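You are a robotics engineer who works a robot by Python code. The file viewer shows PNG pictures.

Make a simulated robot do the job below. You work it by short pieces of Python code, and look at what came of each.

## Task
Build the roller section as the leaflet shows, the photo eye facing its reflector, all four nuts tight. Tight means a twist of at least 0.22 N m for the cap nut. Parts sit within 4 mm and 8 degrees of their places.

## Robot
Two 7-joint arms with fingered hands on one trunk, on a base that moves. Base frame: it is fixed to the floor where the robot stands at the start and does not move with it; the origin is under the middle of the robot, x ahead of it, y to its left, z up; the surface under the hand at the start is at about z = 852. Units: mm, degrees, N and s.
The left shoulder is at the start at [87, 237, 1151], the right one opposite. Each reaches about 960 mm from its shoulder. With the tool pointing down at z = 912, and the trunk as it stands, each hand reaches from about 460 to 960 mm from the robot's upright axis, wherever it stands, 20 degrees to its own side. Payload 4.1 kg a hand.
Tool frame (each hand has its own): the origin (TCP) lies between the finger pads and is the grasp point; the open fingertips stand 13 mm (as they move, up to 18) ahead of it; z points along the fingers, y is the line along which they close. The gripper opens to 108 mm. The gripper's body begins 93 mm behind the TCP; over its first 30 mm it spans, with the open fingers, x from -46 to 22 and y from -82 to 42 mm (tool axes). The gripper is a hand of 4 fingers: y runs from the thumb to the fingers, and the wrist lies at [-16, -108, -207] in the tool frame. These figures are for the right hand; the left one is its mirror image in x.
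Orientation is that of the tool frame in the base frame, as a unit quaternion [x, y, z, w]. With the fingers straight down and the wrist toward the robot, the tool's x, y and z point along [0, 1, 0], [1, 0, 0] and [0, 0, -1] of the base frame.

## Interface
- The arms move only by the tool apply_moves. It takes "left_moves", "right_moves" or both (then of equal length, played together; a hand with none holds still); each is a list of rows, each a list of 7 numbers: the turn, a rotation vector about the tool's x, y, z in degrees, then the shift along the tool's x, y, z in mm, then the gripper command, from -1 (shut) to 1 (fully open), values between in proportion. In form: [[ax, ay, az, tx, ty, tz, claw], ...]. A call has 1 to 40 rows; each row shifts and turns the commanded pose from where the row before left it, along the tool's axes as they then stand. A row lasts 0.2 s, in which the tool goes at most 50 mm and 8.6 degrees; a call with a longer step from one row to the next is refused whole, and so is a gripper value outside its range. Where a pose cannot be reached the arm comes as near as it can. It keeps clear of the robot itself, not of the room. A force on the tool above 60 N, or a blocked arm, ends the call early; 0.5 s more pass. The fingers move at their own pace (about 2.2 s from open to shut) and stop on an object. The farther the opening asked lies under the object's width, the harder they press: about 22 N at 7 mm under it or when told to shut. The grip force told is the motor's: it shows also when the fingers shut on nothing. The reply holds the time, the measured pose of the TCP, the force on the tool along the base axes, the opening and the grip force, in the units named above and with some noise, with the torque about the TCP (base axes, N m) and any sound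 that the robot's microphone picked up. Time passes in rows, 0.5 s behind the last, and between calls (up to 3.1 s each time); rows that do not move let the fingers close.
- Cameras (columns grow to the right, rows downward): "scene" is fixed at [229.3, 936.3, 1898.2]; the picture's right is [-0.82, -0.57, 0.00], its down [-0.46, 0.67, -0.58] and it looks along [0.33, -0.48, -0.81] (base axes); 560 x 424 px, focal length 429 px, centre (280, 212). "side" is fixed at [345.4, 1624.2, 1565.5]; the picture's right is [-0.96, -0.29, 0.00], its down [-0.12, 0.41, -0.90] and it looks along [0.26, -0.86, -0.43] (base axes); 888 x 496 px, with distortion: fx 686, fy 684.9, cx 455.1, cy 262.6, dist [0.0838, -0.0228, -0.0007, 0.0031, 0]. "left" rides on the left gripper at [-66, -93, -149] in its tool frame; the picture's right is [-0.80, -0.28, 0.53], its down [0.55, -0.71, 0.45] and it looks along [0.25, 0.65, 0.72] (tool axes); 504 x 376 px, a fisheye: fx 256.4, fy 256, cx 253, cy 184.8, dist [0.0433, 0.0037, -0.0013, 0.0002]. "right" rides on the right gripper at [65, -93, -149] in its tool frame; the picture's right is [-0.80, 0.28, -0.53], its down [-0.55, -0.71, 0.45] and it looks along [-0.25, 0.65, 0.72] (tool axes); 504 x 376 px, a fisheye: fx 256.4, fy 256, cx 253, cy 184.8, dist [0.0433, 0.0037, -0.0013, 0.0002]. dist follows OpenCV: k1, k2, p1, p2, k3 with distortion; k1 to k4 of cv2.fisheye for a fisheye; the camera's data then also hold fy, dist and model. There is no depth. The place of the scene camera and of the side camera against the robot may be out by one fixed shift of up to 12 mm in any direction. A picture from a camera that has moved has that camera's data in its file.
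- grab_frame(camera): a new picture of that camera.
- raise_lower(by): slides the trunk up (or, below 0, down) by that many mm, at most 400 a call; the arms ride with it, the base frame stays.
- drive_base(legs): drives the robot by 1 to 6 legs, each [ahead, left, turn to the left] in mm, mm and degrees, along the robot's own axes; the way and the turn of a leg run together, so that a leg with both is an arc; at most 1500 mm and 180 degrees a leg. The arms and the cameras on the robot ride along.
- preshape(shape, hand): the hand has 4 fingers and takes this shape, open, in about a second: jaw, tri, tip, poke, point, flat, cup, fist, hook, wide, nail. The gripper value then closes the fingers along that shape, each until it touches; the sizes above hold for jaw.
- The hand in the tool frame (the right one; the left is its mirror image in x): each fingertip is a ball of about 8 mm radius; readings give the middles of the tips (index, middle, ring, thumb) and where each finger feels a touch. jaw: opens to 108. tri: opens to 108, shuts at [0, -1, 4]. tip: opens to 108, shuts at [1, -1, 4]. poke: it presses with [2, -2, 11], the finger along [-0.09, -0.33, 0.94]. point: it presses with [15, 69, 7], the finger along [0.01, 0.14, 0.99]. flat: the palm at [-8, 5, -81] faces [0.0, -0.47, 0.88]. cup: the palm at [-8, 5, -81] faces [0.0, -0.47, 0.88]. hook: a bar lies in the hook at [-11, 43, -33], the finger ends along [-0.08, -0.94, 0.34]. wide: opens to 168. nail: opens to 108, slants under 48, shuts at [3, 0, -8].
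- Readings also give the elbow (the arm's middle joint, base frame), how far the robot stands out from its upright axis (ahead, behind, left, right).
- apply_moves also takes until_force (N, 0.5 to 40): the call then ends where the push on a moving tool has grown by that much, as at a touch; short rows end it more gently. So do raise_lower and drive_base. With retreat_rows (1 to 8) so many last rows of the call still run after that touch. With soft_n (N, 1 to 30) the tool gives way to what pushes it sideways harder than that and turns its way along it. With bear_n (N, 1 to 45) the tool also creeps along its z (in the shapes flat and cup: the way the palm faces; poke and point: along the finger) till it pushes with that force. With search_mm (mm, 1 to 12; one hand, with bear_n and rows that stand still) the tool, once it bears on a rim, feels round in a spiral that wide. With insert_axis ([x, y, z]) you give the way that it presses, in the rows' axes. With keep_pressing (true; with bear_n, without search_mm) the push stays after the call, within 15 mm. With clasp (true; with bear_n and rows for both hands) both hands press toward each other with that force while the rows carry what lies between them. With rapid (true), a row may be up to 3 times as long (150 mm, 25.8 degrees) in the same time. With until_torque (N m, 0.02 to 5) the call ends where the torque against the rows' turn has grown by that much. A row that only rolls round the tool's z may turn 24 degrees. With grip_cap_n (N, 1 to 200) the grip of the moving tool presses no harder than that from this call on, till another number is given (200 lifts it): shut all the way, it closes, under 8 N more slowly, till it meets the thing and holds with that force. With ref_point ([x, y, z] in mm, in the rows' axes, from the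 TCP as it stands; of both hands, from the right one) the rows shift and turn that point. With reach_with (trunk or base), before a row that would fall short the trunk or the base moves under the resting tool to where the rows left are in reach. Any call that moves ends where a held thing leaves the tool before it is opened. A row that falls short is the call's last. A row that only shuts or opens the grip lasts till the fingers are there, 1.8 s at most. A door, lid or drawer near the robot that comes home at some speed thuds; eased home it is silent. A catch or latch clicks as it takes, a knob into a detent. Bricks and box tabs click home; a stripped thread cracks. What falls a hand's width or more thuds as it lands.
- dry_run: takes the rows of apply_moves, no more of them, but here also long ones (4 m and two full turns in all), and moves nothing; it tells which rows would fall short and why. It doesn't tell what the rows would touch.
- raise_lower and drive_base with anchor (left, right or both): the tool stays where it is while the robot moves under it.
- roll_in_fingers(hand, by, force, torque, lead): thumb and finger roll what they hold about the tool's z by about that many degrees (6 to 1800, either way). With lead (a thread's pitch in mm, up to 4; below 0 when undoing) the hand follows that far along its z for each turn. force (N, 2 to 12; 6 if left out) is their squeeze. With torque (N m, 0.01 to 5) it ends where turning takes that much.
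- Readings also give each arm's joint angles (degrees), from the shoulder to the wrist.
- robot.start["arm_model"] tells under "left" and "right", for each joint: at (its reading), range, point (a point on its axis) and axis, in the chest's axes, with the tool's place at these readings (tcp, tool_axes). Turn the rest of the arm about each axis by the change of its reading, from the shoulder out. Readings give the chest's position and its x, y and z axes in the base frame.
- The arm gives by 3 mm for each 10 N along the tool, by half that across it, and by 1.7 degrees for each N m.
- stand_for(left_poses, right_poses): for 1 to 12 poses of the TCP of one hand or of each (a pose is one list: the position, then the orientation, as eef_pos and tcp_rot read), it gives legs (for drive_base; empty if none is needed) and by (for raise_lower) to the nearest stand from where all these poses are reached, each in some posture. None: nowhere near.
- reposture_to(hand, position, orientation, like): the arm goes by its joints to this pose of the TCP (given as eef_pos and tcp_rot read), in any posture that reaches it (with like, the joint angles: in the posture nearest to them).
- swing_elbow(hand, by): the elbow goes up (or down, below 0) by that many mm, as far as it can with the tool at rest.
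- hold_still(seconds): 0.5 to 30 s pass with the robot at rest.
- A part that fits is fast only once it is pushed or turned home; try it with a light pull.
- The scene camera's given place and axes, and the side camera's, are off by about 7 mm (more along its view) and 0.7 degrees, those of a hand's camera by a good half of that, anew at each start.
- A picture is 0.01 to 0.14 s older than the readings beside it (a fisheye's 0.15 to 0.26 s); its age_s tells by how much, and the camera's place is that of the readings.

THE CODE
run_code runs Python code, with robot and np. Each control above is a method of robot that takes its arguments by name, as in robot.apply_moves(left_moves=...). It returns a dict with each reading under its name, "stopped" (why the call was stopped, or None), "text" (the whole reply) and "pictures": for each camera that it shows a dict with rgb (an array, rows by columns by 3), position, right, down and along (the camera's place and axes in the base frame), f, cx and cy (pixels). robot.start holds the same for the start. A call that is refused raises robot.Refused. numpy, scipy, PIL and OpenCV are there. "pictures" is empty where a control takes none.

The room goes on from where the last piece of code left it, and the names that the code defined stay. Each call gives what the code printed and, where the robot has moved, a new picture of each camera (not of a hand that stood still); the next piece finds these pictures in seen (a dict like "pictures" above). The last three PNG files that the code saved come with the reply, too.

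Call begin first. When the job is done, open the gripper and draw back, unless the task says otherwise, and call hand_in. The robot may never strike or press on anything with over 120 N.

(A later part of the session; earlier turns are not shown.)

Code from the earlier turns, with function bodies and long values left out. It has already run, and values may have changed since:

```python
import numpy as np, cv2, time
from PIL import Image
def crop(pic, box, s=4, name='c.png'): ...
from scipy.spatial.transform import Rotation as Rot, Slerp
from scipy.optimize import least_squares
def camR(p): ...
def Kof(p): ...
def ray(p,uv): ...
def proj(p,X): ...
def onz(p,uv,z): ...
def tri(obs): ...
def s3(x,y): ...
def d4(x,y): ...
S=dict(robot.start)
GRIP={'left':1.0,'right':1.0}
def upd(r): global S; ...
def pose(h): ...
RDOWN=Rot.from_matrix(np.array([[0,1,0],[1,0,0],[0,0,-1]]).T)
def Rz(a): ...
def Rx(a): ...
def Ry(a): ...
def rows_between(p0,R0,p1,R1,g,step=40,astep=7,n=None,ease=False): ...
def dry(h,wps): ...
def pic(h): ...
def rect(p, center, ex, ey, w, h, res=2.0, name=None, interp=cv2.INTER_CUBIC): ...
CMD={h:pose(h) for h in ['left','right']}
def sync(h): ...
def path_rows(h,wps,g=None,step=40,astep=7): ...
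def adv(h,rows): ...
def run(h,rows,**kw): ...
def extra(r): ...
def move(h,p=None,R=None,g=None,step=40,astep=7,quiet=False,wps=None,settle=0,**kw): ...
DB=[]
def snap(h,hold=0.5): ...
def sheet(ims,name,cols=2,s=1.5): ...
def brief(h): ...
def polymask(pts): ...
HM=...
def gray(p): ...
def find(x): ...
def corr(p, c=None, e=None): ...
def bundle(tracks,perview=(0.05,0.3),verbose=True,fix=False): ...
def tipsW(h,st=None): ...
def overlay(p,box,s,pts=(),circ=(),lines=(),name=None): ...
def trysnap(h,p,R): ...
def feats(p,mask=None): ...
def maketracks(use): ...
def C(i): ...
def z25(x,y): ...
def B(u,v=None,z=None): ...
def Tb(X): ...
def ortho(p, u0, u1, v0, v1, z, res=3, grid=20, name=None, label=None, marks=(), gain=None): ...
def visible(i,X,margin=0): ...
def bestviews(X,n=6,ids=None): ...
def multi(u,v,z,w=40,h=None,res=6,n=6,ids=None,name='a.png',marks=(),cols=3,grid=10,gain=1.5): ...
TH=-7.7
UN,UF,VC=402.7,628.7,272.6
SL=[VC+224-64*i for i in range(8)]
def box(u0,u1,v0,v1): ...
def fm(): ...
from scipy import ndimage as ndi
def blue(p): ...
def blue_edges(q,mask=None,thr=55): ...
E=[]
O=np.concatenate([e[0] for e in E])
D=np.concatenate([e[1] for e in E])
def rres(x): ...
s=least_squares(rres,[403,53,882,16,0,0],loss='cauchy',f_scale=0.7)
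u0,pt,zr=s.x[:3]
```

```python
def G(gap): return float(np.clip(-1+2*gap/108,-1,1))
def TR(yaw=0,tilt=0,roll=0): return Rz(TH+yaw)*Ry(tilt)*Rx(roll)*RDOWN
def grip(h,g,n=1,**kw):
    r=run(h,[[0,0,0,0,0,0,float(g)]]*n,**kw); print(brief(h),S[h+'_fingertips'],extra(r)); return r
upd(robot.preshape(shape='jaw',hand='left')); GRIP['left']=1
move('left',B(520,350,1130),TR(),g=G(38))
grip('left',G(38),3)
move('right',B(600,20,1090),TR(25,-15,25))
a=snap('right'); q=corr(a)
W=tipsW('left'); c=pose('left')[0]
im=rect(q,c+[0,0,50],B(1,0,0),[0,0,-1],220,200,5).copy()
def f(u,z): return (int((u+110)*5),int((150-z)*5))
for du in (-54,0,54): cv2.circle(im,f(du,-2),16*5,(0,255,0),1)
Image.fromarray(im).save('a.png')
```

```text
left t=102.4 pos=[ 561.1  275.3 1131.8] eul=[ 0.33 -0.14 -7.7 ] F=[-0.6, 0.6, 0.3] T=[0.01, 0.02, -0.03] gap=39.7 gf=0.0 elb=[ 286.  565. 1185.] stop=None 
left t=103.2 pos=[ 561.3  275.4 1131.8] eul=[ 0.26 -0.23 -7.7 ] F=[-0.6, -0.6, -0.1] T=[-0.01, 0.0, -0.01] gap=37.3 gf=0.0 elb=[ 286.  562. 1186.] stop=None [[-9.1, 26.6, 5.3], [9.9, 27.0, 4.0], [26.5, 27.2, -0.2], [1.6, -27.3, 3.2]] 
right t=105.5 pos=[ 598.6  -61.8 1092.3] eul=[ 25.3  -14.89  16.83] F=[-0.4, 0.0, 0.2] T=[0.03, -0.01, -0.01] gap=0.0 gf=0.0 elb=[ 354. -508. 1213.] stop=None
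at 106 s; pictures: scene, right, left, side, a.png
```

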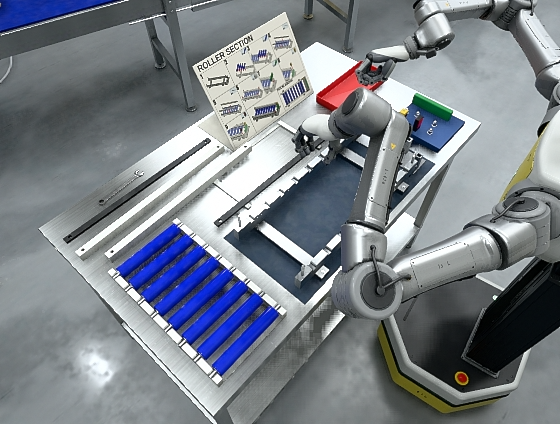

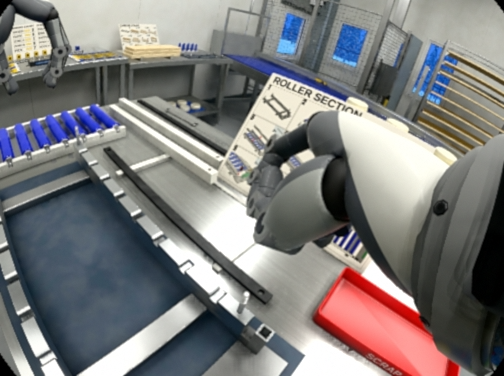

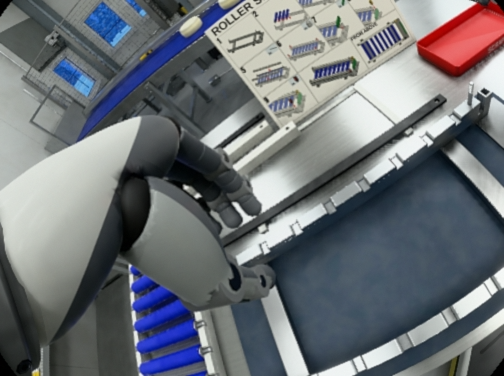

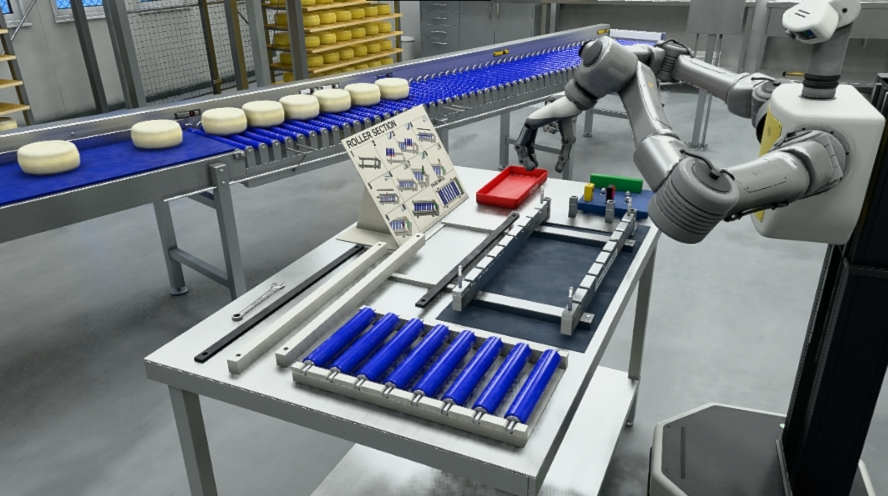

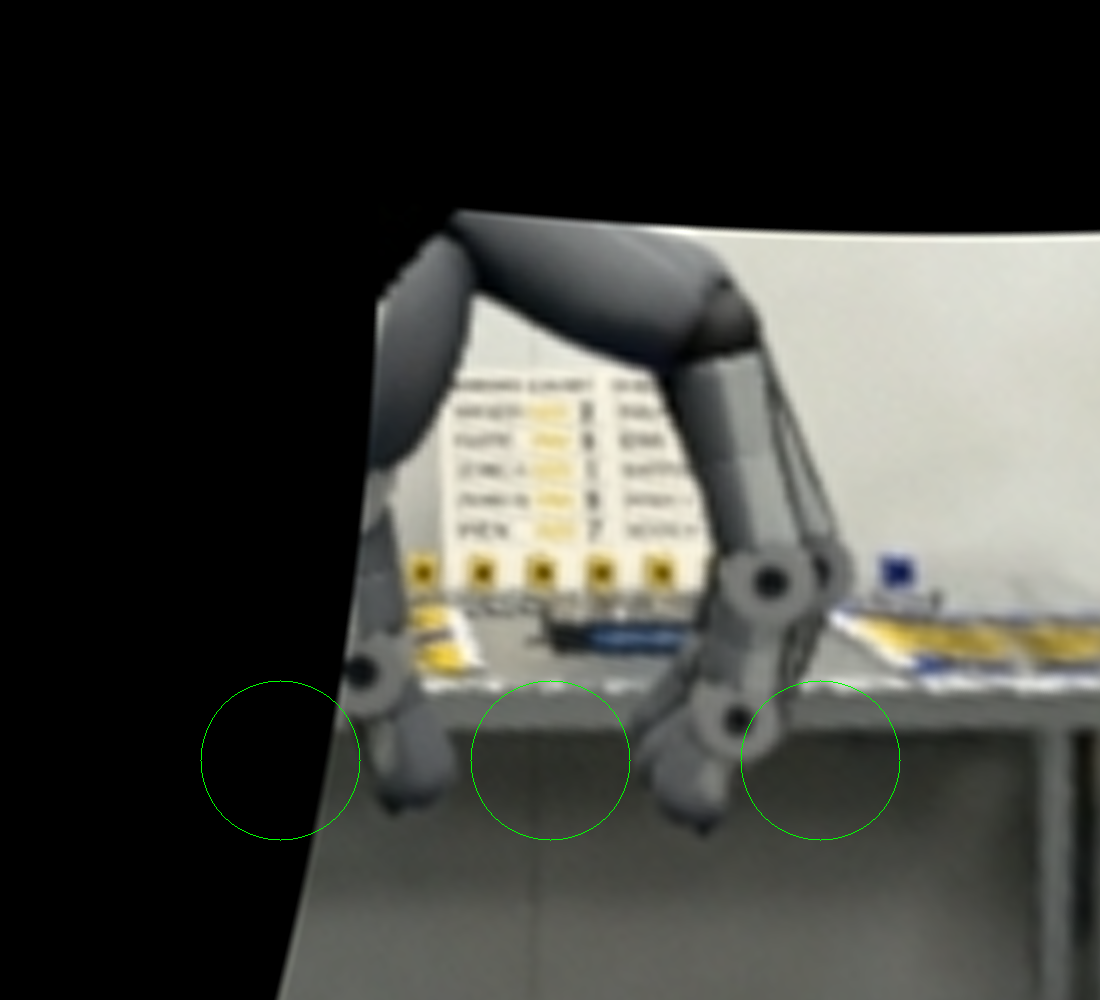

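```python
move('right',B(520,-280,1100),TR())
r=upd(robot.raise_lower(by=120)); sync('left'); sync('right'); print(brief('left'),brief('right'),S['chest position'],extra(r))
RU=[401.8+54*j for j in range(8)]; RV=743; RZ=877.5
for j in (0,7):
    print(dry('left',[(B(RU[j],RV,1000),TR(0,-20)),(B(RU[j],RV,RZ),None),(B(RU[j],RV,1020),None),(B(516,SL[j],1020),TR(-90)),(B(516,SL[j],909),None)]))
move('left',B(400,800,1020),TR(0,0))
a=snap('left')
crop(a,(150,50,504,376),3.5,'a.png')
crop(seen['side'],(270,280,600,470),4,'b.png')
```

```text
right t=108.1 pos=[ 477.6 -346.8 1100.2] eul=[ 0.48  0.03 -7.87] F=[0.5, -0.5, 0.1] T=[0.03, 0.02, 0.02] gap=0.0 gf=0.1 elb=[ 139. -594. 1281.] stop=None 
left t=110.1 pos=[ 561.5  276.3 1252. ] eul=[ 0.26 -0.23 -7.87] F=[0.2, 0.1, -0.1] T=[-0.02, -0.01, 0.01] gap=37.3 gf=0.0 elb=[ 287.  568. 1303.] stop=None right t=110.1 pos=[ 476.9 -346.5 1219.7] eul=[ 0.31  0.18 -7.86] F=[-0.4, 0.7, -0.3] T=[0.0, 0.01, 0.01] gap=0.0 gf=0.0 elb=[ 142. -592. 1406.] stop=None [4.5, -1.2, 1261.7] 
every row is in reach
left fingertips at the last pose, as now bent (base frame): [[564.0, 398.0, 904.0], [583.0, 395.0, 905.0], [599.0, 393.0, 909.0], [582.0, 450.0, 906.0]]
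left hand would fall short: row 6, 7, 8, 9, 10 (row 6: the arm is stretched; short by 37.0 mm and 1.0 degrees; another posture of the arm reaches the last pose; with reach_with the robot looks for a place from which the rows are in reach)
left fingertips at the last pose, as now bent (base frame): [[505.0, -46.0, 905.0], [524.0, -49.0, 906.0], [541.0, -51.0, 910.0], [523.0, 5.0, 907.0]]
left t=113.6 pos=[ 502.1  738.8 1018.4] eul=[-0.17  0.15 -7.54] F=[-0.3, -0.7, 0.6] T=[0.05, -0.01, -0.01] gap=37.3 gf=0.0 elb=[ 111.  612. 1342.] stop=None
at 114 s; pictures: scene, right, left, side, a.png, b.png
```

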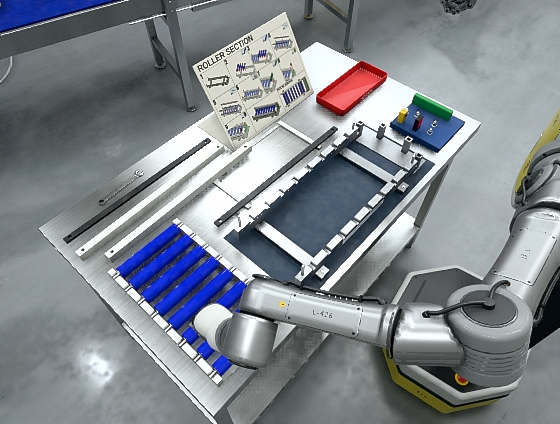

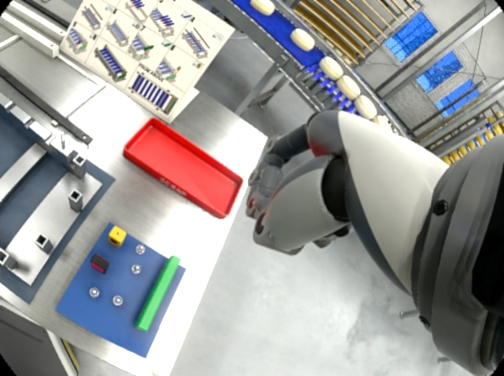

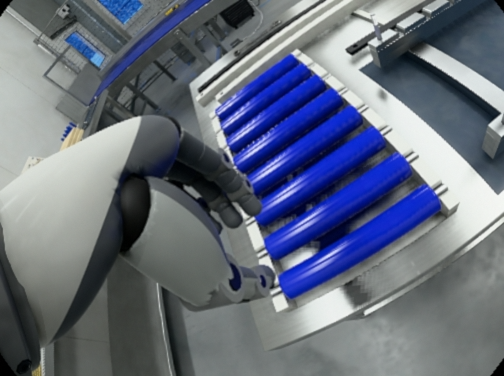

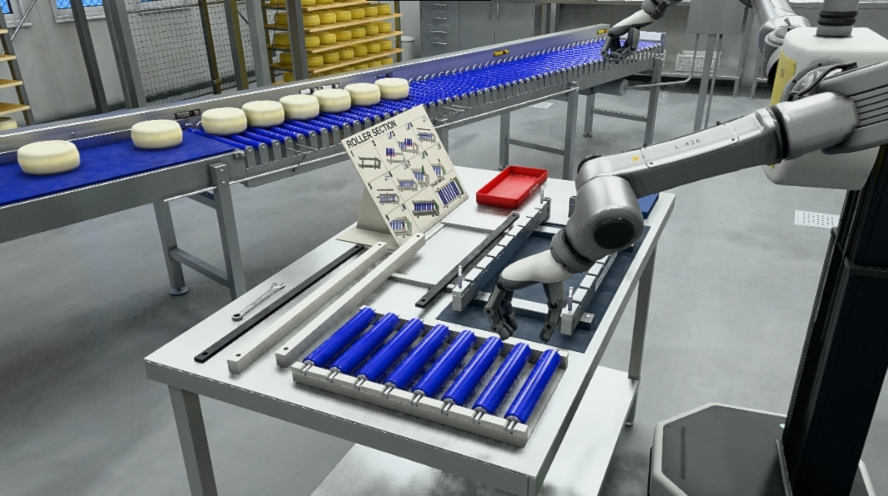

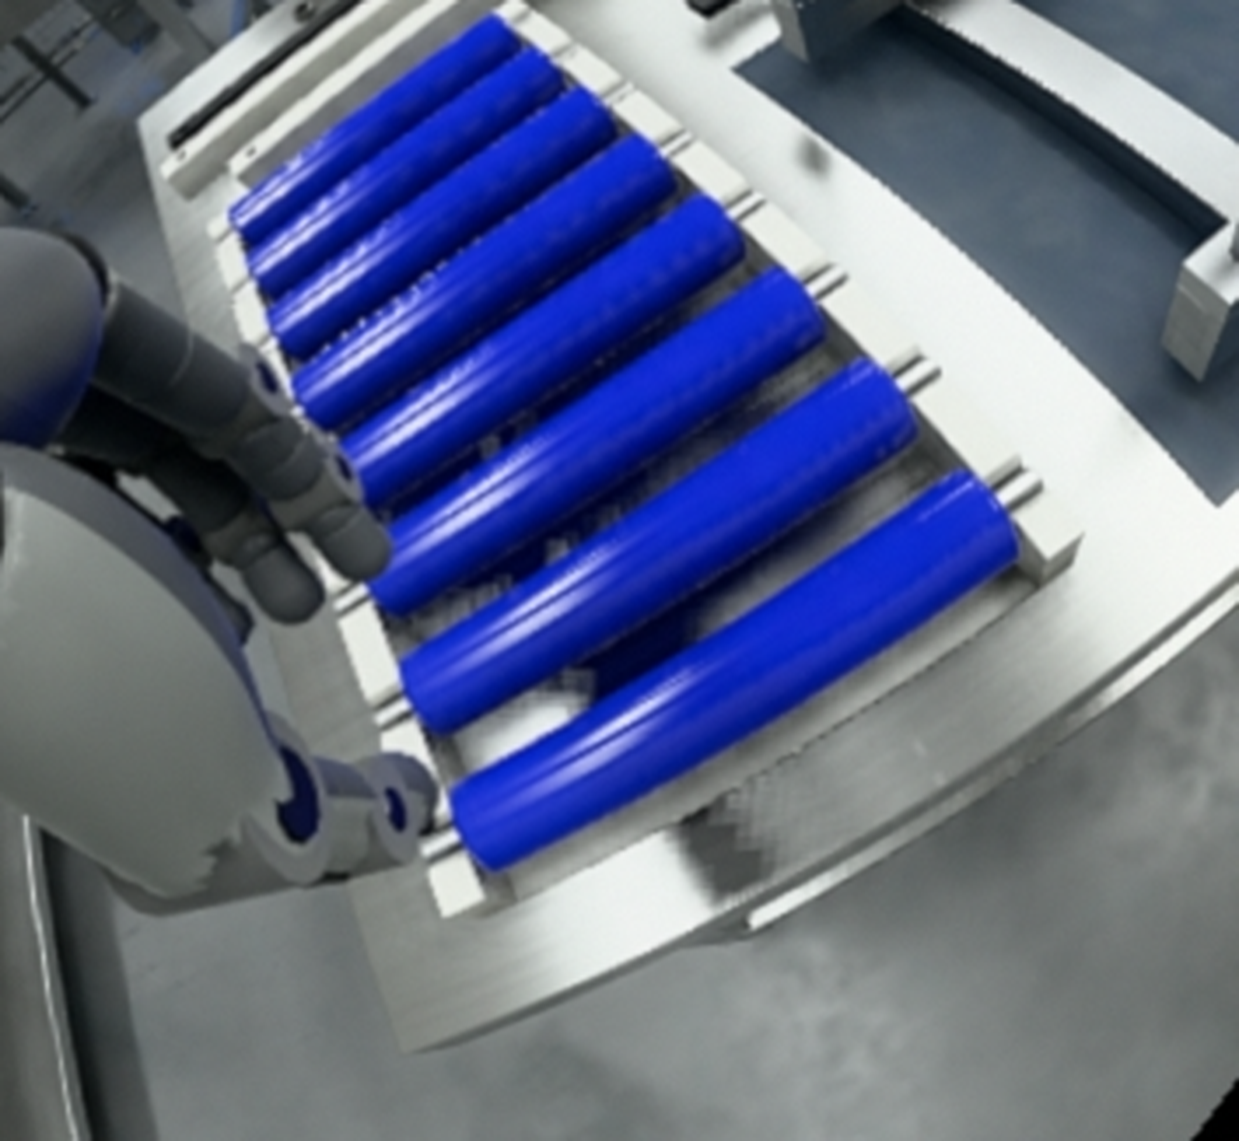

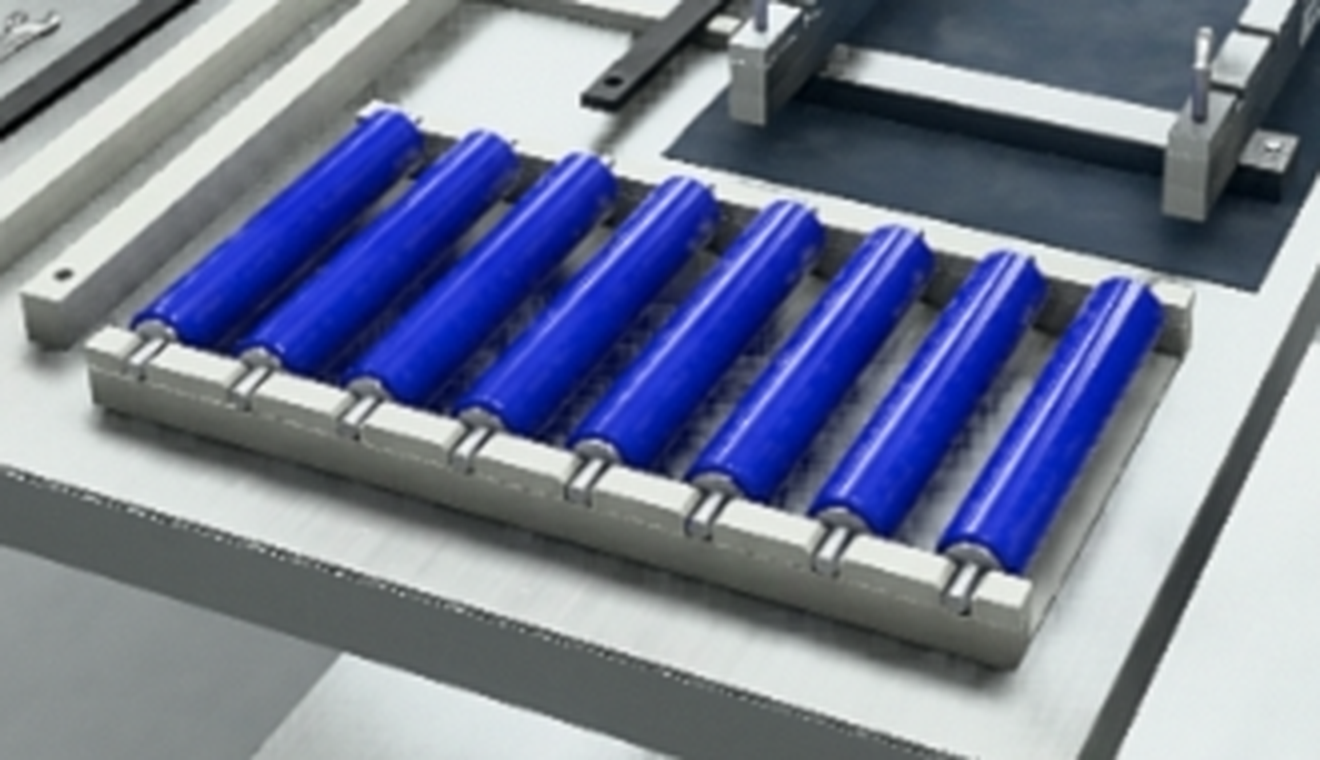

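```python
def perr(h,p,R):
    pm,Rm=pose(h); return p-pm, np.degrees((R*Rm.inv()).as_rotvec())
def fine(h,p=None,R=None,tol=0.45,atol=0.16,n=3,quiet=True):
    p=CMD[h][0] if p is None else np.array(p,float); R=CMD[h][1] if R is None else R
    for i in range(n):
        dp,dr=perr(h,p,R)
        if np.linalg.norm(dp)<tol and np.linalg.norm(dr)<atol: break
        if np.linalg.norm(dp)>15 or np.linalg.norm(dr)>5: print('FINE: large error',dp,dr); return False
        pm,Rm=pose(h)
        row=[*map(float,Rm.inv().apply(dr)),*map(float,Rm.inv().apply(dp)),GRIP[h]]
        r=upd(robot.apply_moves(**{h+'_moves':[row,[0,0,0,0,0,0,GRIP[h]]]}))
        if r['stopped']: print('FINE stopped',r['stopped']); sync(h); return False
        if not quiet: print('  err',dp,dr)
    CMD[h]=(p,R)
    return True
def goto(h,p,R=None,quiet=False,**kw):
    p=np.array(p,float); R=CMD[h][1] if R is None else R
    r=move(h,p,R,quiet=True,settle=1,**kw)
    if r['stopped']: return r
    fine(h,p,R)
    if not quiet: dp,dr=perr(h,p,R); print('goto',h,'T',Tb(pose(h)[0]),'err',dp,dr,'elb',np.round(S[h+'_elbow']),'gap',S[h+'_finger_gap'])
    return r
RG=TR(0,-18); ROFF=np.array([2,0,4.])
def rpick_pose(j,dz=0): return B(RU[j],RV,RZ+dz)-RG.apply(ROFF)
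move('left',rpick_pose(0,45),RG,g=G(40),settle=1)
fine('left',quiet=False); print(perr('left',*CMD['left']))
a=snap('left')
def rollers_model(js=range(8)):
    return [(B(RU[j],RV,RZ),B(0,1,0)) for j in js]
def cyl_lines(q,c,ax,R=16,L=100):
    d=c-q['position']; n=np.cross(ax,d); n/=np.linalg.norm(n); w=np.cross(n,ax); D=abs(w@d); w=w*np.sign(w@d)
    s=R/D; co=np.sqrt(1-s*s)
    out=[[c+sg*R*co*n-R*s*w-L*ax,c+sg*R*co*n-R*s*w+L*ax] for sg in (1,-1)]
    t=np.linspace(0,2*np.pi,16)
    for sg in (1,-1):
        out.append(c+sg*L*ax+R*(np.outer(np.cos(t),n)+np.outer(np.sin(t),w)))
        out.append([c+sg*L*ax,c+sg*(L+20)*ax])
    return out
q=corr(a)
overlay(a,(150,100,504,376),4,lines=[(q,L,(0,255,0)) for c,ax in rollers_model(range(3)) for L in cyl_lines(q,c,ax)],circ=[(q,w,8,(255,0,0)) for w in tipsW('left')],name='a.png')
print(Tb(tipsW('left')))
```

```text
left t=116.0 pos=[492.6 681.  926.3] eul=[ -0.14 -17.78  -7.53] F=[-0.4, -0.5, 0.6] T=[-0.04, -0.03, 0.04] gap=39.5 gf=0.0 elb=[  73.  622. 1295.] stop=None 
  err [ 3.64 -0.35  0.  ] [ 0.1  -0.23 -0.13]
  err [-2.06  1.65 -0.2 ] [-0.04  0.1  -0.16]
  err [ 1.44 -2.75  0.1 ] [-0.04  0.1  -0.16]
(array([-0.06,  1.15,  1.1 ]), array([ 0.31, -0.32,  0.07]))
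[[429.47 729.95 930.15]
 [428.61 749.06 930.17]
 [427.92 766.28 933.93]
 [374.95 741.62 913.49]]
at 118 s; pictures: scene, left, side, a.png
```

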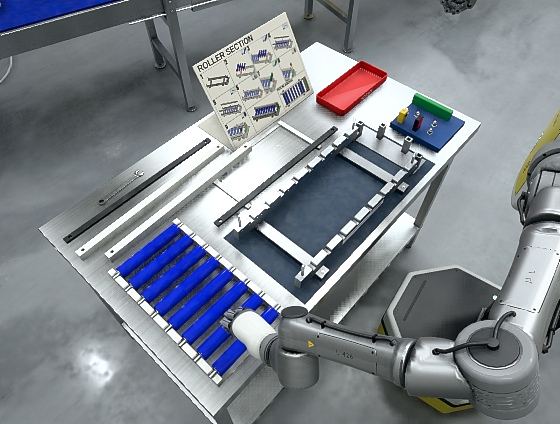

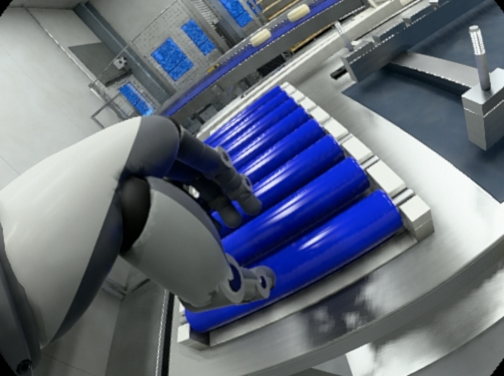

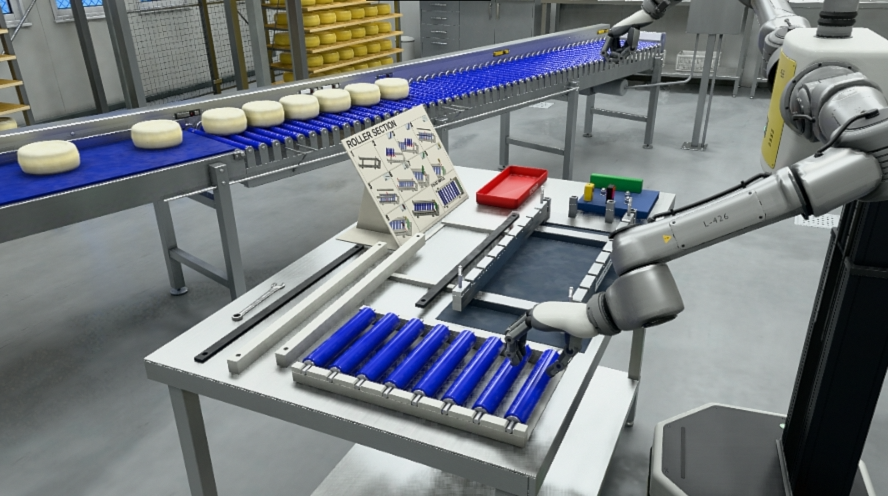

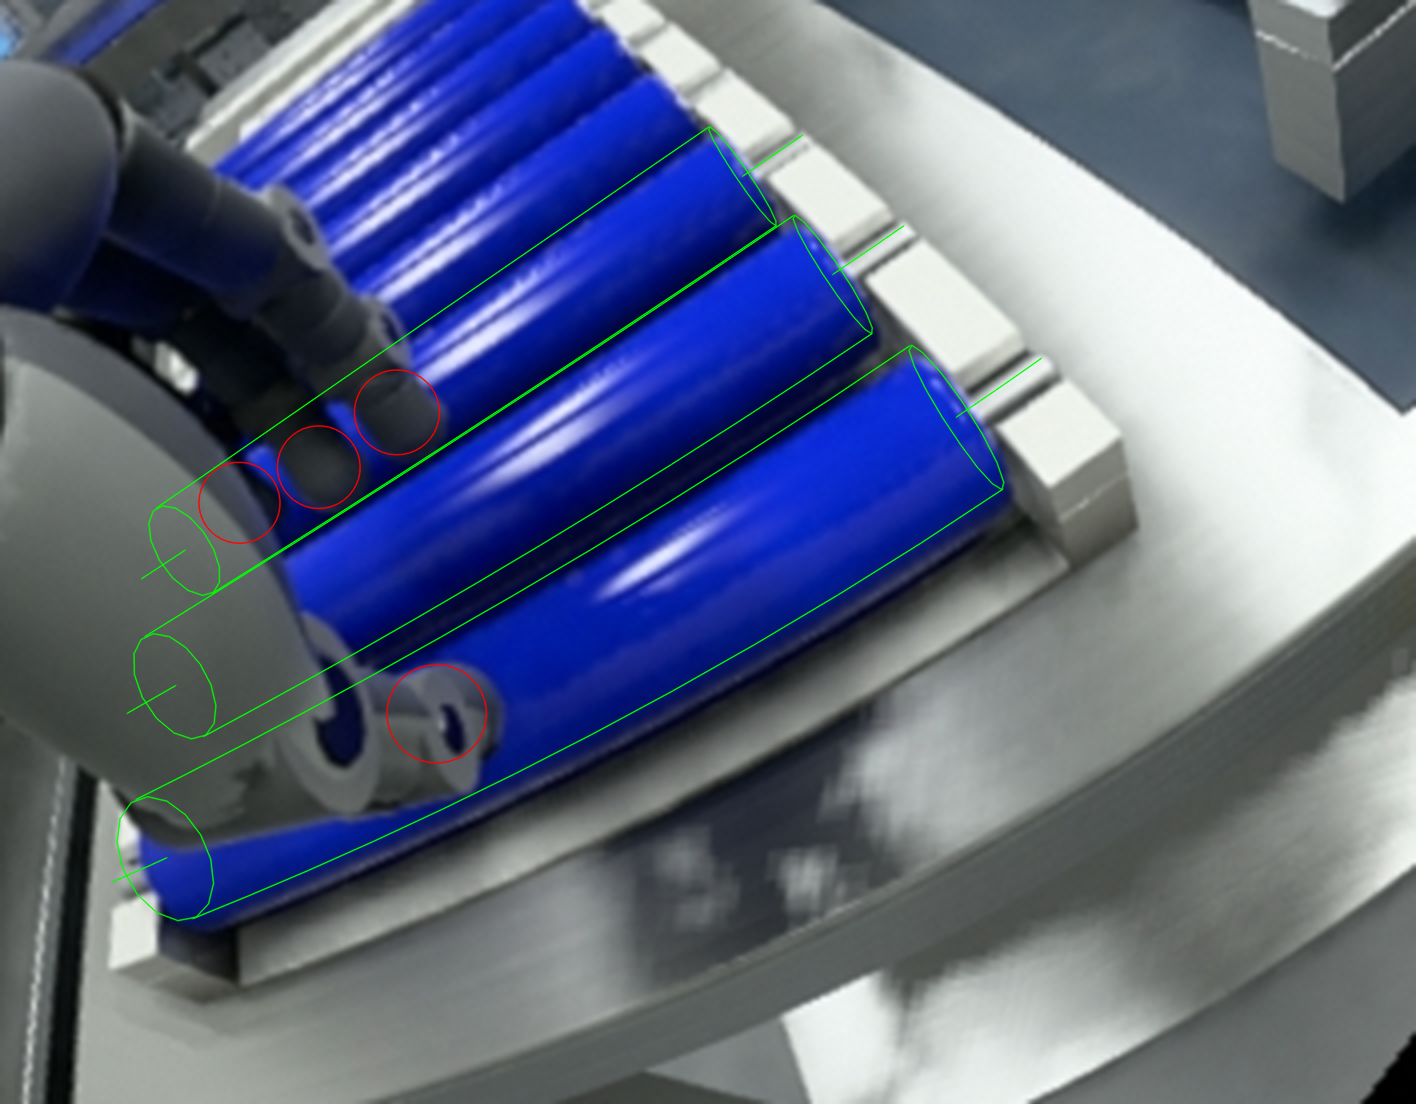

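```python
for i in range(4):
    upd(robot.hold_still(seconds=0.5)); print(S['time'],perr('left',*CMD['left']),S['chest position'],S['robot x, y, heading'],S['left_joint angles'])
def step_base(h,d,n=1):
    R=pose(h)[1]; row=[0,0,0,*map(float,R.inv().apply(d)/n),GRIP[h]]
    return upd(robot.apply_moves(**{h+'_moves':[row]*n}))
for d in ([1,0,0],[1,0,0],[1,0,0],[-1,0,0],[-1,0,0],[-1,0,0],[0,1,0],[0,1,0],[0,-1,0],[0,-1,0],[0,0,0],[0,0,0]):
    p0=pose('left')[0]; step_base('left',np.array(d,float)); p1=pose('left')[0]; upd(robot.hold_still(seconds=0.5)); print(d,p1-p0,pose('left')[0]-p0,S['left_elbow'])
```

```text
118.9 (array([ 0.74,  1.05, -0.5 ]), array([ 0.23, -0.24,  0.06])) [2.7, 1.2, 1261.3] [3.0, 1.4, 0.0] [-15.5, 96.1, -13.3, 90.5, 152.6, -13.8, -62.5]
119.4 (array([ 0.64,  1.05, -0.5 ]), array([ 0.23, -0.24,  0.06])) [2.7, 1.2, 1261.3] [3.0, 1.4, 0.0] [-15.5, 96.1, -13.3, 90.5, 152.6, -13.8, -62.6]
119.9 (array([ 0.64,  1.05, -0.5 ]), array([ 0.23, -0.24,  0.06])) [2.7, 1.2, 1261.3] [3.0, 1.4, 0.0] [-15.5, 96.1, -13.3, 90.5, 152.6, -13.8, -62.6]
120.4 (array([ 0.74,  1.05, -0.5 ]), array([ 0.23, -0.24,  0.06])) [2.7, 1.2, 1261.3] [3.0, 1.4, 0.0] [-15.5, 96.1, -13.3, 90.5, 152.6, -13.8, -62.6]
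[1, 0, 0] [ 0.4  0.2 -0.5] [ 0.5  0.2 -0.5] [69.0, 623.8, 1283.6]
[1, 0, 0] [ 1.9 -1.3  0.3] [ 2.2 -1.2  0.2] [71.1, 621.8, 1283.8]
[1, 0, 0] [ 1.   0.6 -1.3] [ 1.2  0.6 -1.3] [66.0, 623.4, 1282.5]
[-1, 0, 0] [-0.4  1.3  0.3] [-0.4  1.3  0.2] [67.6, 625.5, 1281.0]
[-1, 0, 0] [-2.4 -2.3 -0.2] [-2.  -2.4  0.2] [60.0, 621.6, 1275.4]
[-1, 0, 0] [-1.7  0.1 -0.2] [-1.6  0.  -0.2] [59.2, 619.3, 1276.2]
[0, 1, 0] [0.6 2.7 0.4] [0.5 2.7 0.1] [60.5, 625.5, 1276.2]
[0, 1, 0] [-0.1  0.7  1.4] [-0.1  0.6  1.4] [61.2, 621.9, 1276.2]
[0, -1, 0] [ 0.4 -2.3  0.6] [ 0.8 -2.1  0.2] [60.4, 623.5, 1275.1]
[0, -1, 0] [-1.   0.  -0.4] [-1.1  0.1 -0.5] [60.4, 624.7, 1278.3]
[0, 0, 0] [0.  0.  0.1] [-0.1  0.   0. ] [60.4, 624.7, 1278.3]
[0, 0, 0] [0. 0. 0.] [0. 0. 0.] [60.4, 624.7, 1278.3]
at 133 s; pictures: scene, side
```

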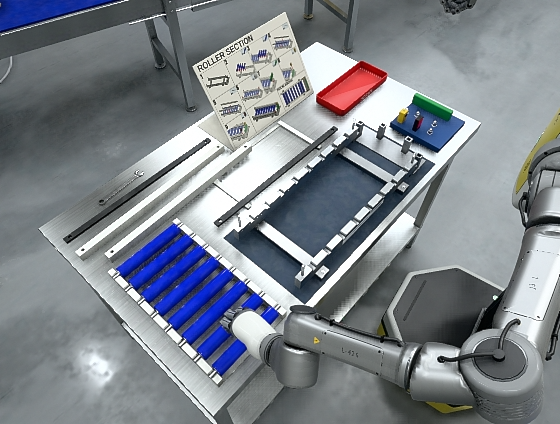

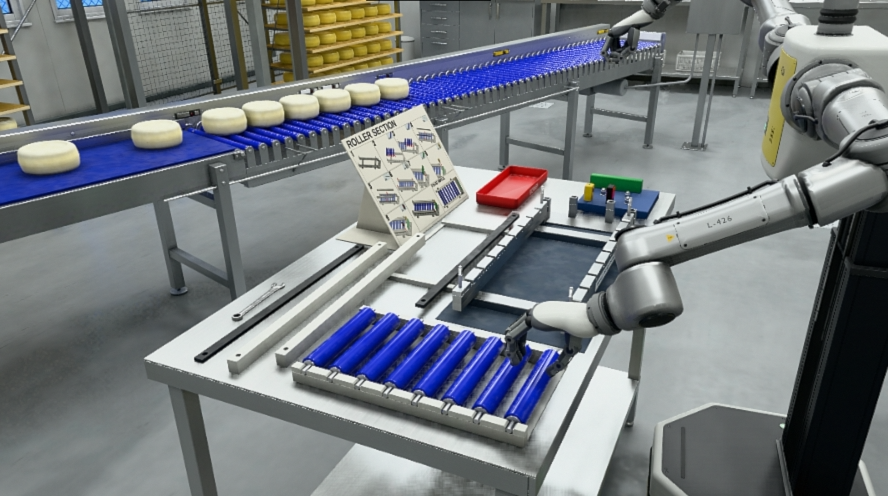

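```python
for d,n in [([.3,0,0],1)]*3+[([-.3,0,0],1)]*3+[([.1,0,0],1)]*2+[([-.1,0,0],1)]*2+[([1,0,0],10),([-1,0,0],10),([0,1,0],4),([0,-1,0],4),([0,0,3],1),([0,0,3],1),([0,0,-3],1),([0,0,-3],1)]:
    p0=pose('left')[0]; step_base('left',np.array(d,float),n); p1=pose('left')[0]; print(d,n,p1-p0,perr('left',*CMD['left']),S['left_elbow'])
```

```text
[0.3, 0, 0] 1 [0. 0. 0.] (array([ 0.84,  1.25, -0.3 ]), array([ 0.23, -0.24,  0.06])) [60.4, 624.7, 1278.3]
[0.3, 0, 0] 1 [ 1.  -0.9 -0.4] (array([-0.16,  2.15,  0.1 ]), array([ 0.23, -0.24,  0.06])) [60.7, 621.9, 1276.4]
[0.3, 0, 0] 1 [ 0.2  0.2 -1.3] (array([-0.36,  1.95,  1.4 ]), array([ 0.31, -0.32,  0.07])) [62.8, 623.8, 1276.5]
[-0.3, 0, 0] 1 [0.1 0.  0. ] (array([-0.46,  1.95,  1.4 ]), array([ 0.23, -0.24,  0.06])) [62.8, 623.8, 1276.5]
[-0.3, 0, 0] 1 [-0.5  0.9  2. ] (array([ 0.04,  1.05, -0.6 ]), array([ 0.23, -0.24,  0.06])) [58.0, 622.7, 1279.1]
[-0.3, 0, 0] 1 [-0.1  0.  -0.2] (array([ 0.14,  1.05, -0.4 ]), array([ 0.23, -0.24,  0.06])) [58.0, 622.7, 1279.1]
[0.1, 0, 0] 1 [0. 0. 0.] (array([ 0.14,  1.05, -0.4 ]), array([ 0.23, -0.24,  0.06])) [58.0, 622.7, 1279.1]
[0.1, 0, 0] 1 [-0.1  0.   0. ] (array([ 0.24,  1.05, -0.4 ]), array([ 0.23, -0.24,  0.06])) [58.0, 622.7, 1279.1]
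[-0.1, 0, 0] 1 [0. 0. 0.] (array([ 0.24,  1.05, -0.4 ]), array([ 0.23, -0.24,  0.06])) [58.0, 622.7, 1279.1]
[-0.1, 0, 0] 1 [0. 0. 0.] (array([ 0.24,  1.05, -0.4 ]), array([ 0.23, -0.24,  0.06])) [58.0, 622.7, 1279.1]
[1, 0, 0] 10 [ 0.5 -0.9 -0.7] (array([-0.26,  1.95,  0.3 ]), array([ 0.23, -0.24,  0.06])) [60.0, 623.9, 1276.8]
[-1, 0, 0] 10 [-1.5 -1.2  0.4] (array([ 1.24,  3.15, -0.1 ]), array([ 0.23, -0.24,  0.06])) [60.2, 622.7, 1280.0]
[0, 1, 0] 4 [2.9 2.2 0.2] (array([-1.66,  0.95, -0.3 ]), array([ 0.23, -0.24,  0.06])) [62.9, 624.9, 1276.8]
[0, -1, 0] 4 [-1.2 -1.5  0.7] (array([-0.46,  2.45, -1.  ]), array([ 0.23, -0.24,  0.06])) [57.9, 620.5, 1278.5]
[0, 0, 3] 1 [-2.   0.   2.4] (array([ 1.54,  2.45, -3.4 ]), array([ 0.23, -0.24,  0.06])) [58.6, 626.3, 1281.6]
[0, 0, 3] 1 [0.1 0.7 1.9] (array([ 1.44,  1.75, -5.3 ]), array([ 0.23, -0.24,  0.06])) [58.3, 624.6, 1282.7]
[0, 0, -3] 1 [ 1.3  0.1 -1.6] (array([ 0.14,  1.65, -3.7 ]), array([ 0.31, -0.32,  0.07])) [59.6, 623.5, 1280.2]
[0, 0, -3] 1 [-1.1 -0.6 -4.7] (array([1.24, 2.25, 1.  ]), array([ 0.31, -0.32,  0.07])) [60.8, 620.8, 1274.5]
at 145 s; pictures: scene, side
```

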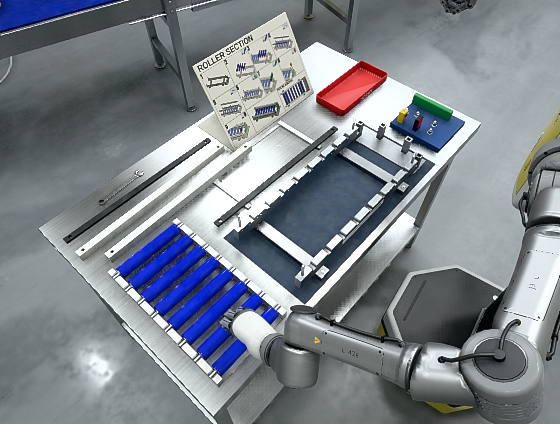

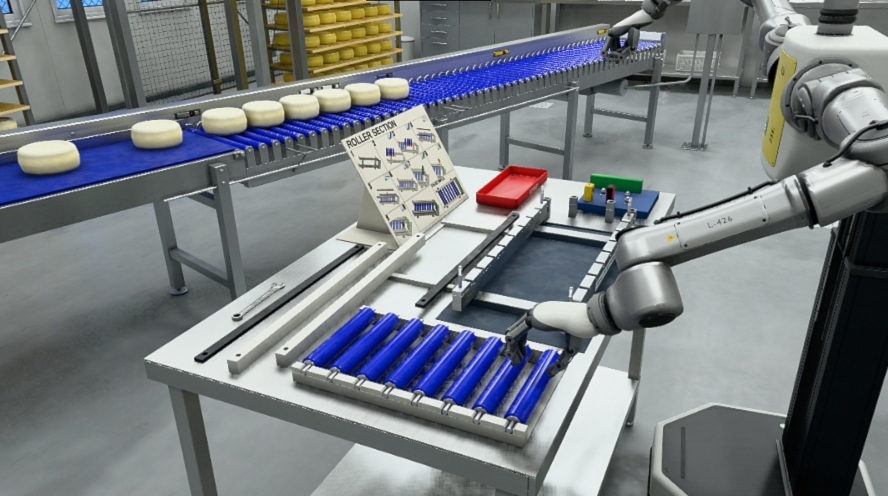

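```python
NP={'left':1,'right':1}; NR={'left':1,'right':1}
def sync(h): CMD[h]=pose(h); NP[h]=1; NR[h]=1
def learn(h,rows):
    if np.linalg.norm(S[h+'_wrist_force'])>FREE[h]: return
    a=np.array(rows); p,R=CMD[h]; pm,Rm=pose(h)
    big=np.linalg.norm(a[:,3:6].sum(0))>80
    if big: NP[h]=min(NP[h],3)
    if np.linalg.norm(a[:,3:6].sum(0))>0.55 and np.linalg.norm(pm-p)<6:
        p=p+(pm-p)/(NP[h]+1); NP[h]=min(NP[h]+1,7)
    if np.linalg.norm(a[:,:3].sum(0))>0.25 and (Rm*R.inv()).magnitude()<0.04:
        R=Rot.from_rotvec((Rm*R.inv()).as_rotvec()/(NR[h]+1))*R; NR[h]=min(NR[h]+1,5)
    CMD[h]=(p,R)
FREE={'left':5,'right':5}
def run(h,rows,nolearn=False,**kw):
    r=None
    for i in range(0,len(rows),40):
        rr=rows[i:i+40]
        r=upd(robot.apply_moves(**{h+'_moves':rr},**kw))
        GRIP[h]=rr[-1][6]
        if r['stopped'] or any(k in kw for k in ('bear_n','soft_n')):
            sync(h)
            if r['stopped']: break
        else:
            adv(h,rr)
            if not nolearn: learn(h,rr)
    return r
def fine(h,p,R,tol=0.7,ztol=1.3,atol=0.3,n=12,quiet=True):
    p=np.array(p,float)
    for i in range(n+1):
        dp,dr=perr(h,p,R)
        okp=np.linalg.norm(dp[:2])<tol and abs(dp[2])<ztol; okr=np.linalg.norm(dr)<atol
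        if not quiet: print('  err',dp,dr)
        if okp and okr: return True
        if i==n: return False
        if np.linalg.norm(dp)>15 or np.linalg.norm(dr)>5: print('FINE: large error',dp,dr); return False
        pc,Rc=CMD[h]; pt=p.copy(); Rt=Rc if okr else R
        if np.linalg.norm(pt-pc)<0.65: pt[2]=pc[2]+(0.65 if pc[2]<p[2] else -0.65)
        if not okr and np.degrees((Rt*Rc.inv()).magnitude())<0.3:
            Rt=Rot.from_rotvec(np.radians(dr/np.linalg.norm(dr)*0.3))*Rc
        r=run(h,rows_between(pc,Rc,pt,Rt,GRIP[h],n=1))
        if r['stopped']: print('FINE stopped',r['stopped']); return False
def goto(h,p,R=None,quiet=False,tol=0.7,ztol=1.3,atol=0.35,**kw):
    p=np.array(p,float); R=CMD[h][1] if R is None else R
    r=move(h,p,R,quiet=True,**kw)
    if r['stopped']: return r
    t=S['time']; ok=fine(h,p,R,tol,ztol,atol)
    if not quiet or not ok: dp,dr=perr(h,p,R); print('goto',h,ok,'T',Tb(pose(h)[0]),'err',dp,dr,'elb',np.round(S[h+'_elbow']),'gap',S[h+'_finger_gap'],'tries',round((S['time']-t)/.7))
    return r
sync('left')
print(fine('left',rpick_pose(0,45),RG,quiet=False))
a2=snap('left'); q=corr(a2)
ims=[]
for i in (a2['id'],a['id']-1):
    q=C(i)
    for R_,z_ in ((17,876.5),):
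        ims.append(overlay(DB[i],(230,130,460,330),4,lines=[(q,L,(0,255,0)) for j in range(3) for L in cyl_lines(q,B(RU[j],RV,z_),B(0,1,0),R_)]))
sheet(ims,'a.png',2,0.85)
```

```text
err [1.24 2.25 1.  ] [ 0.31 -0.32  0.07]
  err [-1.76  0.75 -0.6 ] [-0.09  0.1   0.16]
  err [-1.66  0.95 -0.4 ] [-0.    0.03  0.1 ]
  err [ 0.04 -0.25  0.6 ] [-0.    0.03  0.1 ]
True
at 147 s; pictures: scene, side, a.png
```

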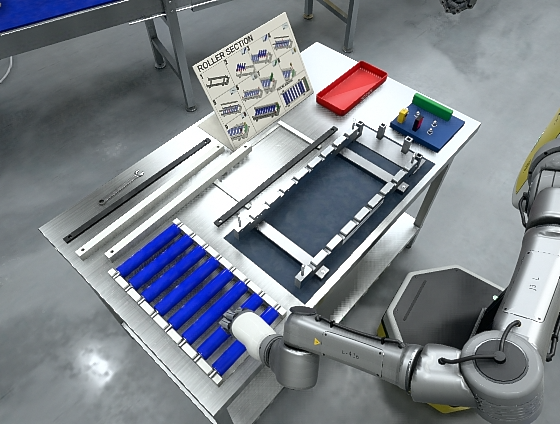

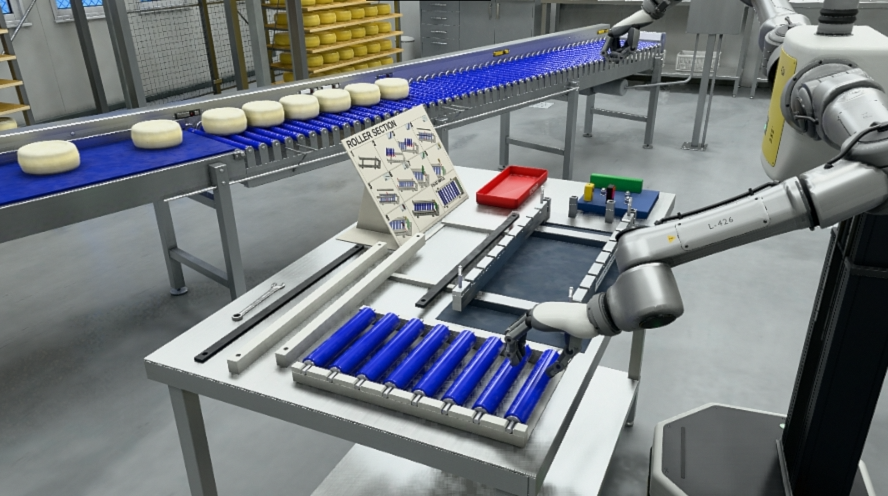

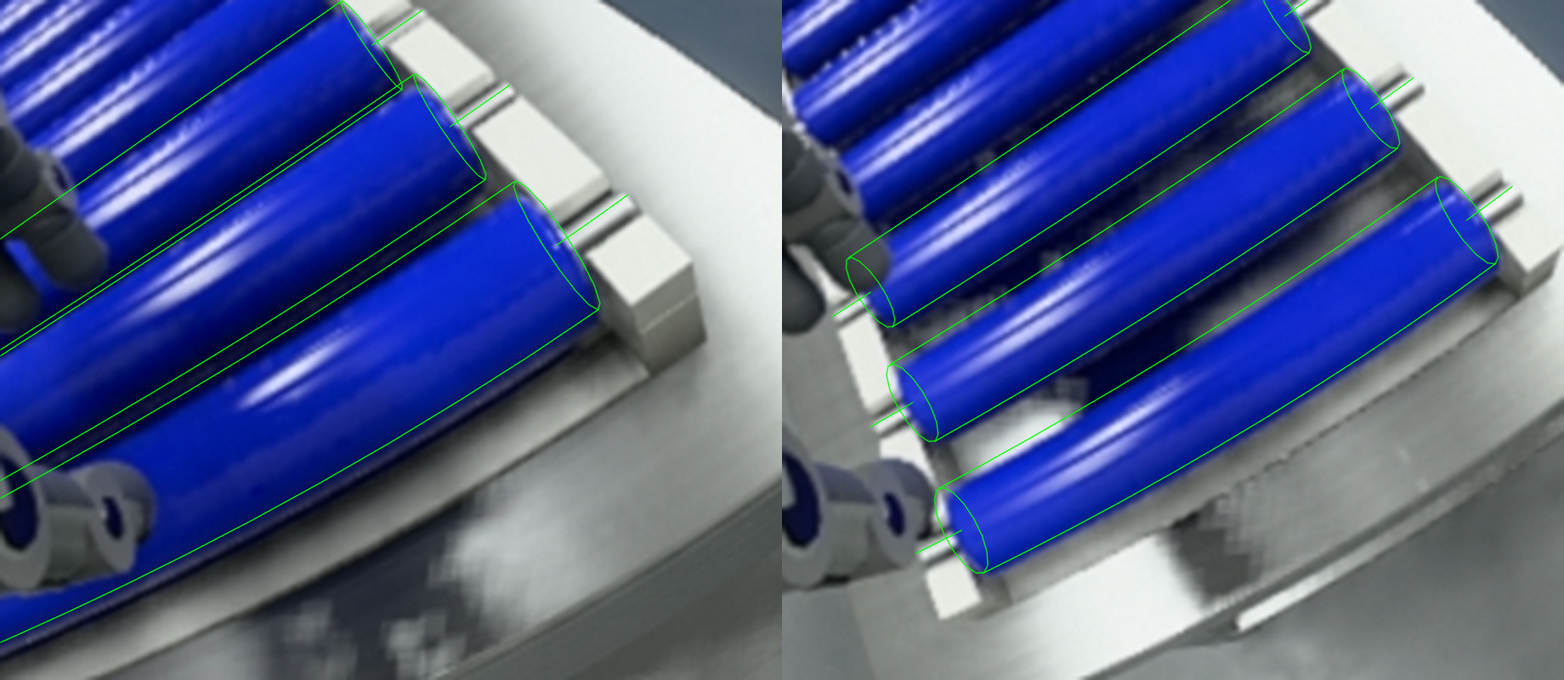

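```python
RU=[400.5+54.1*j for j in range(8)]; RZ=876.5
grip('left',G(42),2)
goto('left',rpick_pose(0,30),RG)
r=move('left',rpick_pose(0,0),RG,step=5,until_force=5)
print(r['text'])
print(Tb(tipsW('left')))
```

```text
left t=147.6 pos=[496.4 680.8 925.8] eul=[  0.01 -18.03  -7.8 ] F=[0.5, -0.4, 0.4] T=[-0.02, 0.02, -0.03] gap=41.1 gf=0.1 elb=[  59.  623. 1276.] stop=None [[-9.0, 27.2, 5.5], [9.4, 28.1, 3.7], [27.1, 29.3, 0.1], [1.5, -29.0, 2.9]] 
goto left True T [399.79 741.25 909.6 ] err [-0.55 -0.18  0.7 ] [-0.1  -0.06  0.16] elb [  60.  623. 1261.] gap 41.1 tries 7
left t=154.6 pos=[497.2 680.4 881.2] eul=[ -0.07 -17.94  -7.87] F=[0.0, -0.2, -0.7] T=[0.0, 0.01, 0.02] gap=41.1 gf=0.1 elb=[  59.  622. 1230.] stop=None 
time: 154.6
left_eef_pos: [497.2, 680.4, 881.2]
left_tcp_rot: [0.745, 0.649, 0.102, 0.118]
left_wrist_force: [0.0, -0.2, -0.7]
left_ft_torque: [0.0, 0.01, 0.02]
left_finger_gap: 41.1
left_grip_force: 0.1
left_shape: jaw
left_fingertips: [[-9.4, 28.6, 4.5], [10.5, 28.8, 3.6], [27.1, 29.3, 0.1], [1.5, -29.0, 2.9]]
left_joint angles: [-13.9, 86.2, -12.3, 89.4, 132.0, -13.8, -51.4]
left_elbow: [59.1, 621.8, 1230.1]
right_eef_pos: [477.3, -346.2, 1220.8]
right_tcp_rot: [0.754, 0.657, 0.001, -0.003]
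right_wrist_force: [-0.3, 0.1, 0.2]
right_ft_torque: [0.0, -0.01, 0.01]
right_finger_gap: 0.0
right_grip_force: 0.2
right_shape: fist
right_fingertips: [[8.1, 10.2, -18.8], [-11.4, -8.0, -62.0], [-27.2, -9.5, -67.8], [9.6, 22.8, -35.3]]
right_joint angles: [83.8, 104.0, -61.6, 124.6, -92.8, 73.4, -126.9]
right_elbow: [143.0, -594.9, 1405.9]
left joints allow a turn about the tool's z of: [160.0, -10.0]
trunk travel left (down, up): [-770.0, 170.0]
robot x, y, heading: [3.0, 1.4, 0.0]
stands out: [553.0, 289.0, 774.0, 674.0]
chest position: [3.0, 1.1, 1265.5]
chest axes: [[1.0, 0.0, -0.0022], [0.0, 1.0, -0.0009], [0.0022, 0.0009, 1.0]]
[[430.12 731.39 885.74]
 [430.1  751.29 886.63]
 [429.55 767.9  890.1 ]
 [374.86 742.46 869.51]]
at 155 s; pictures: scene, left, side
```

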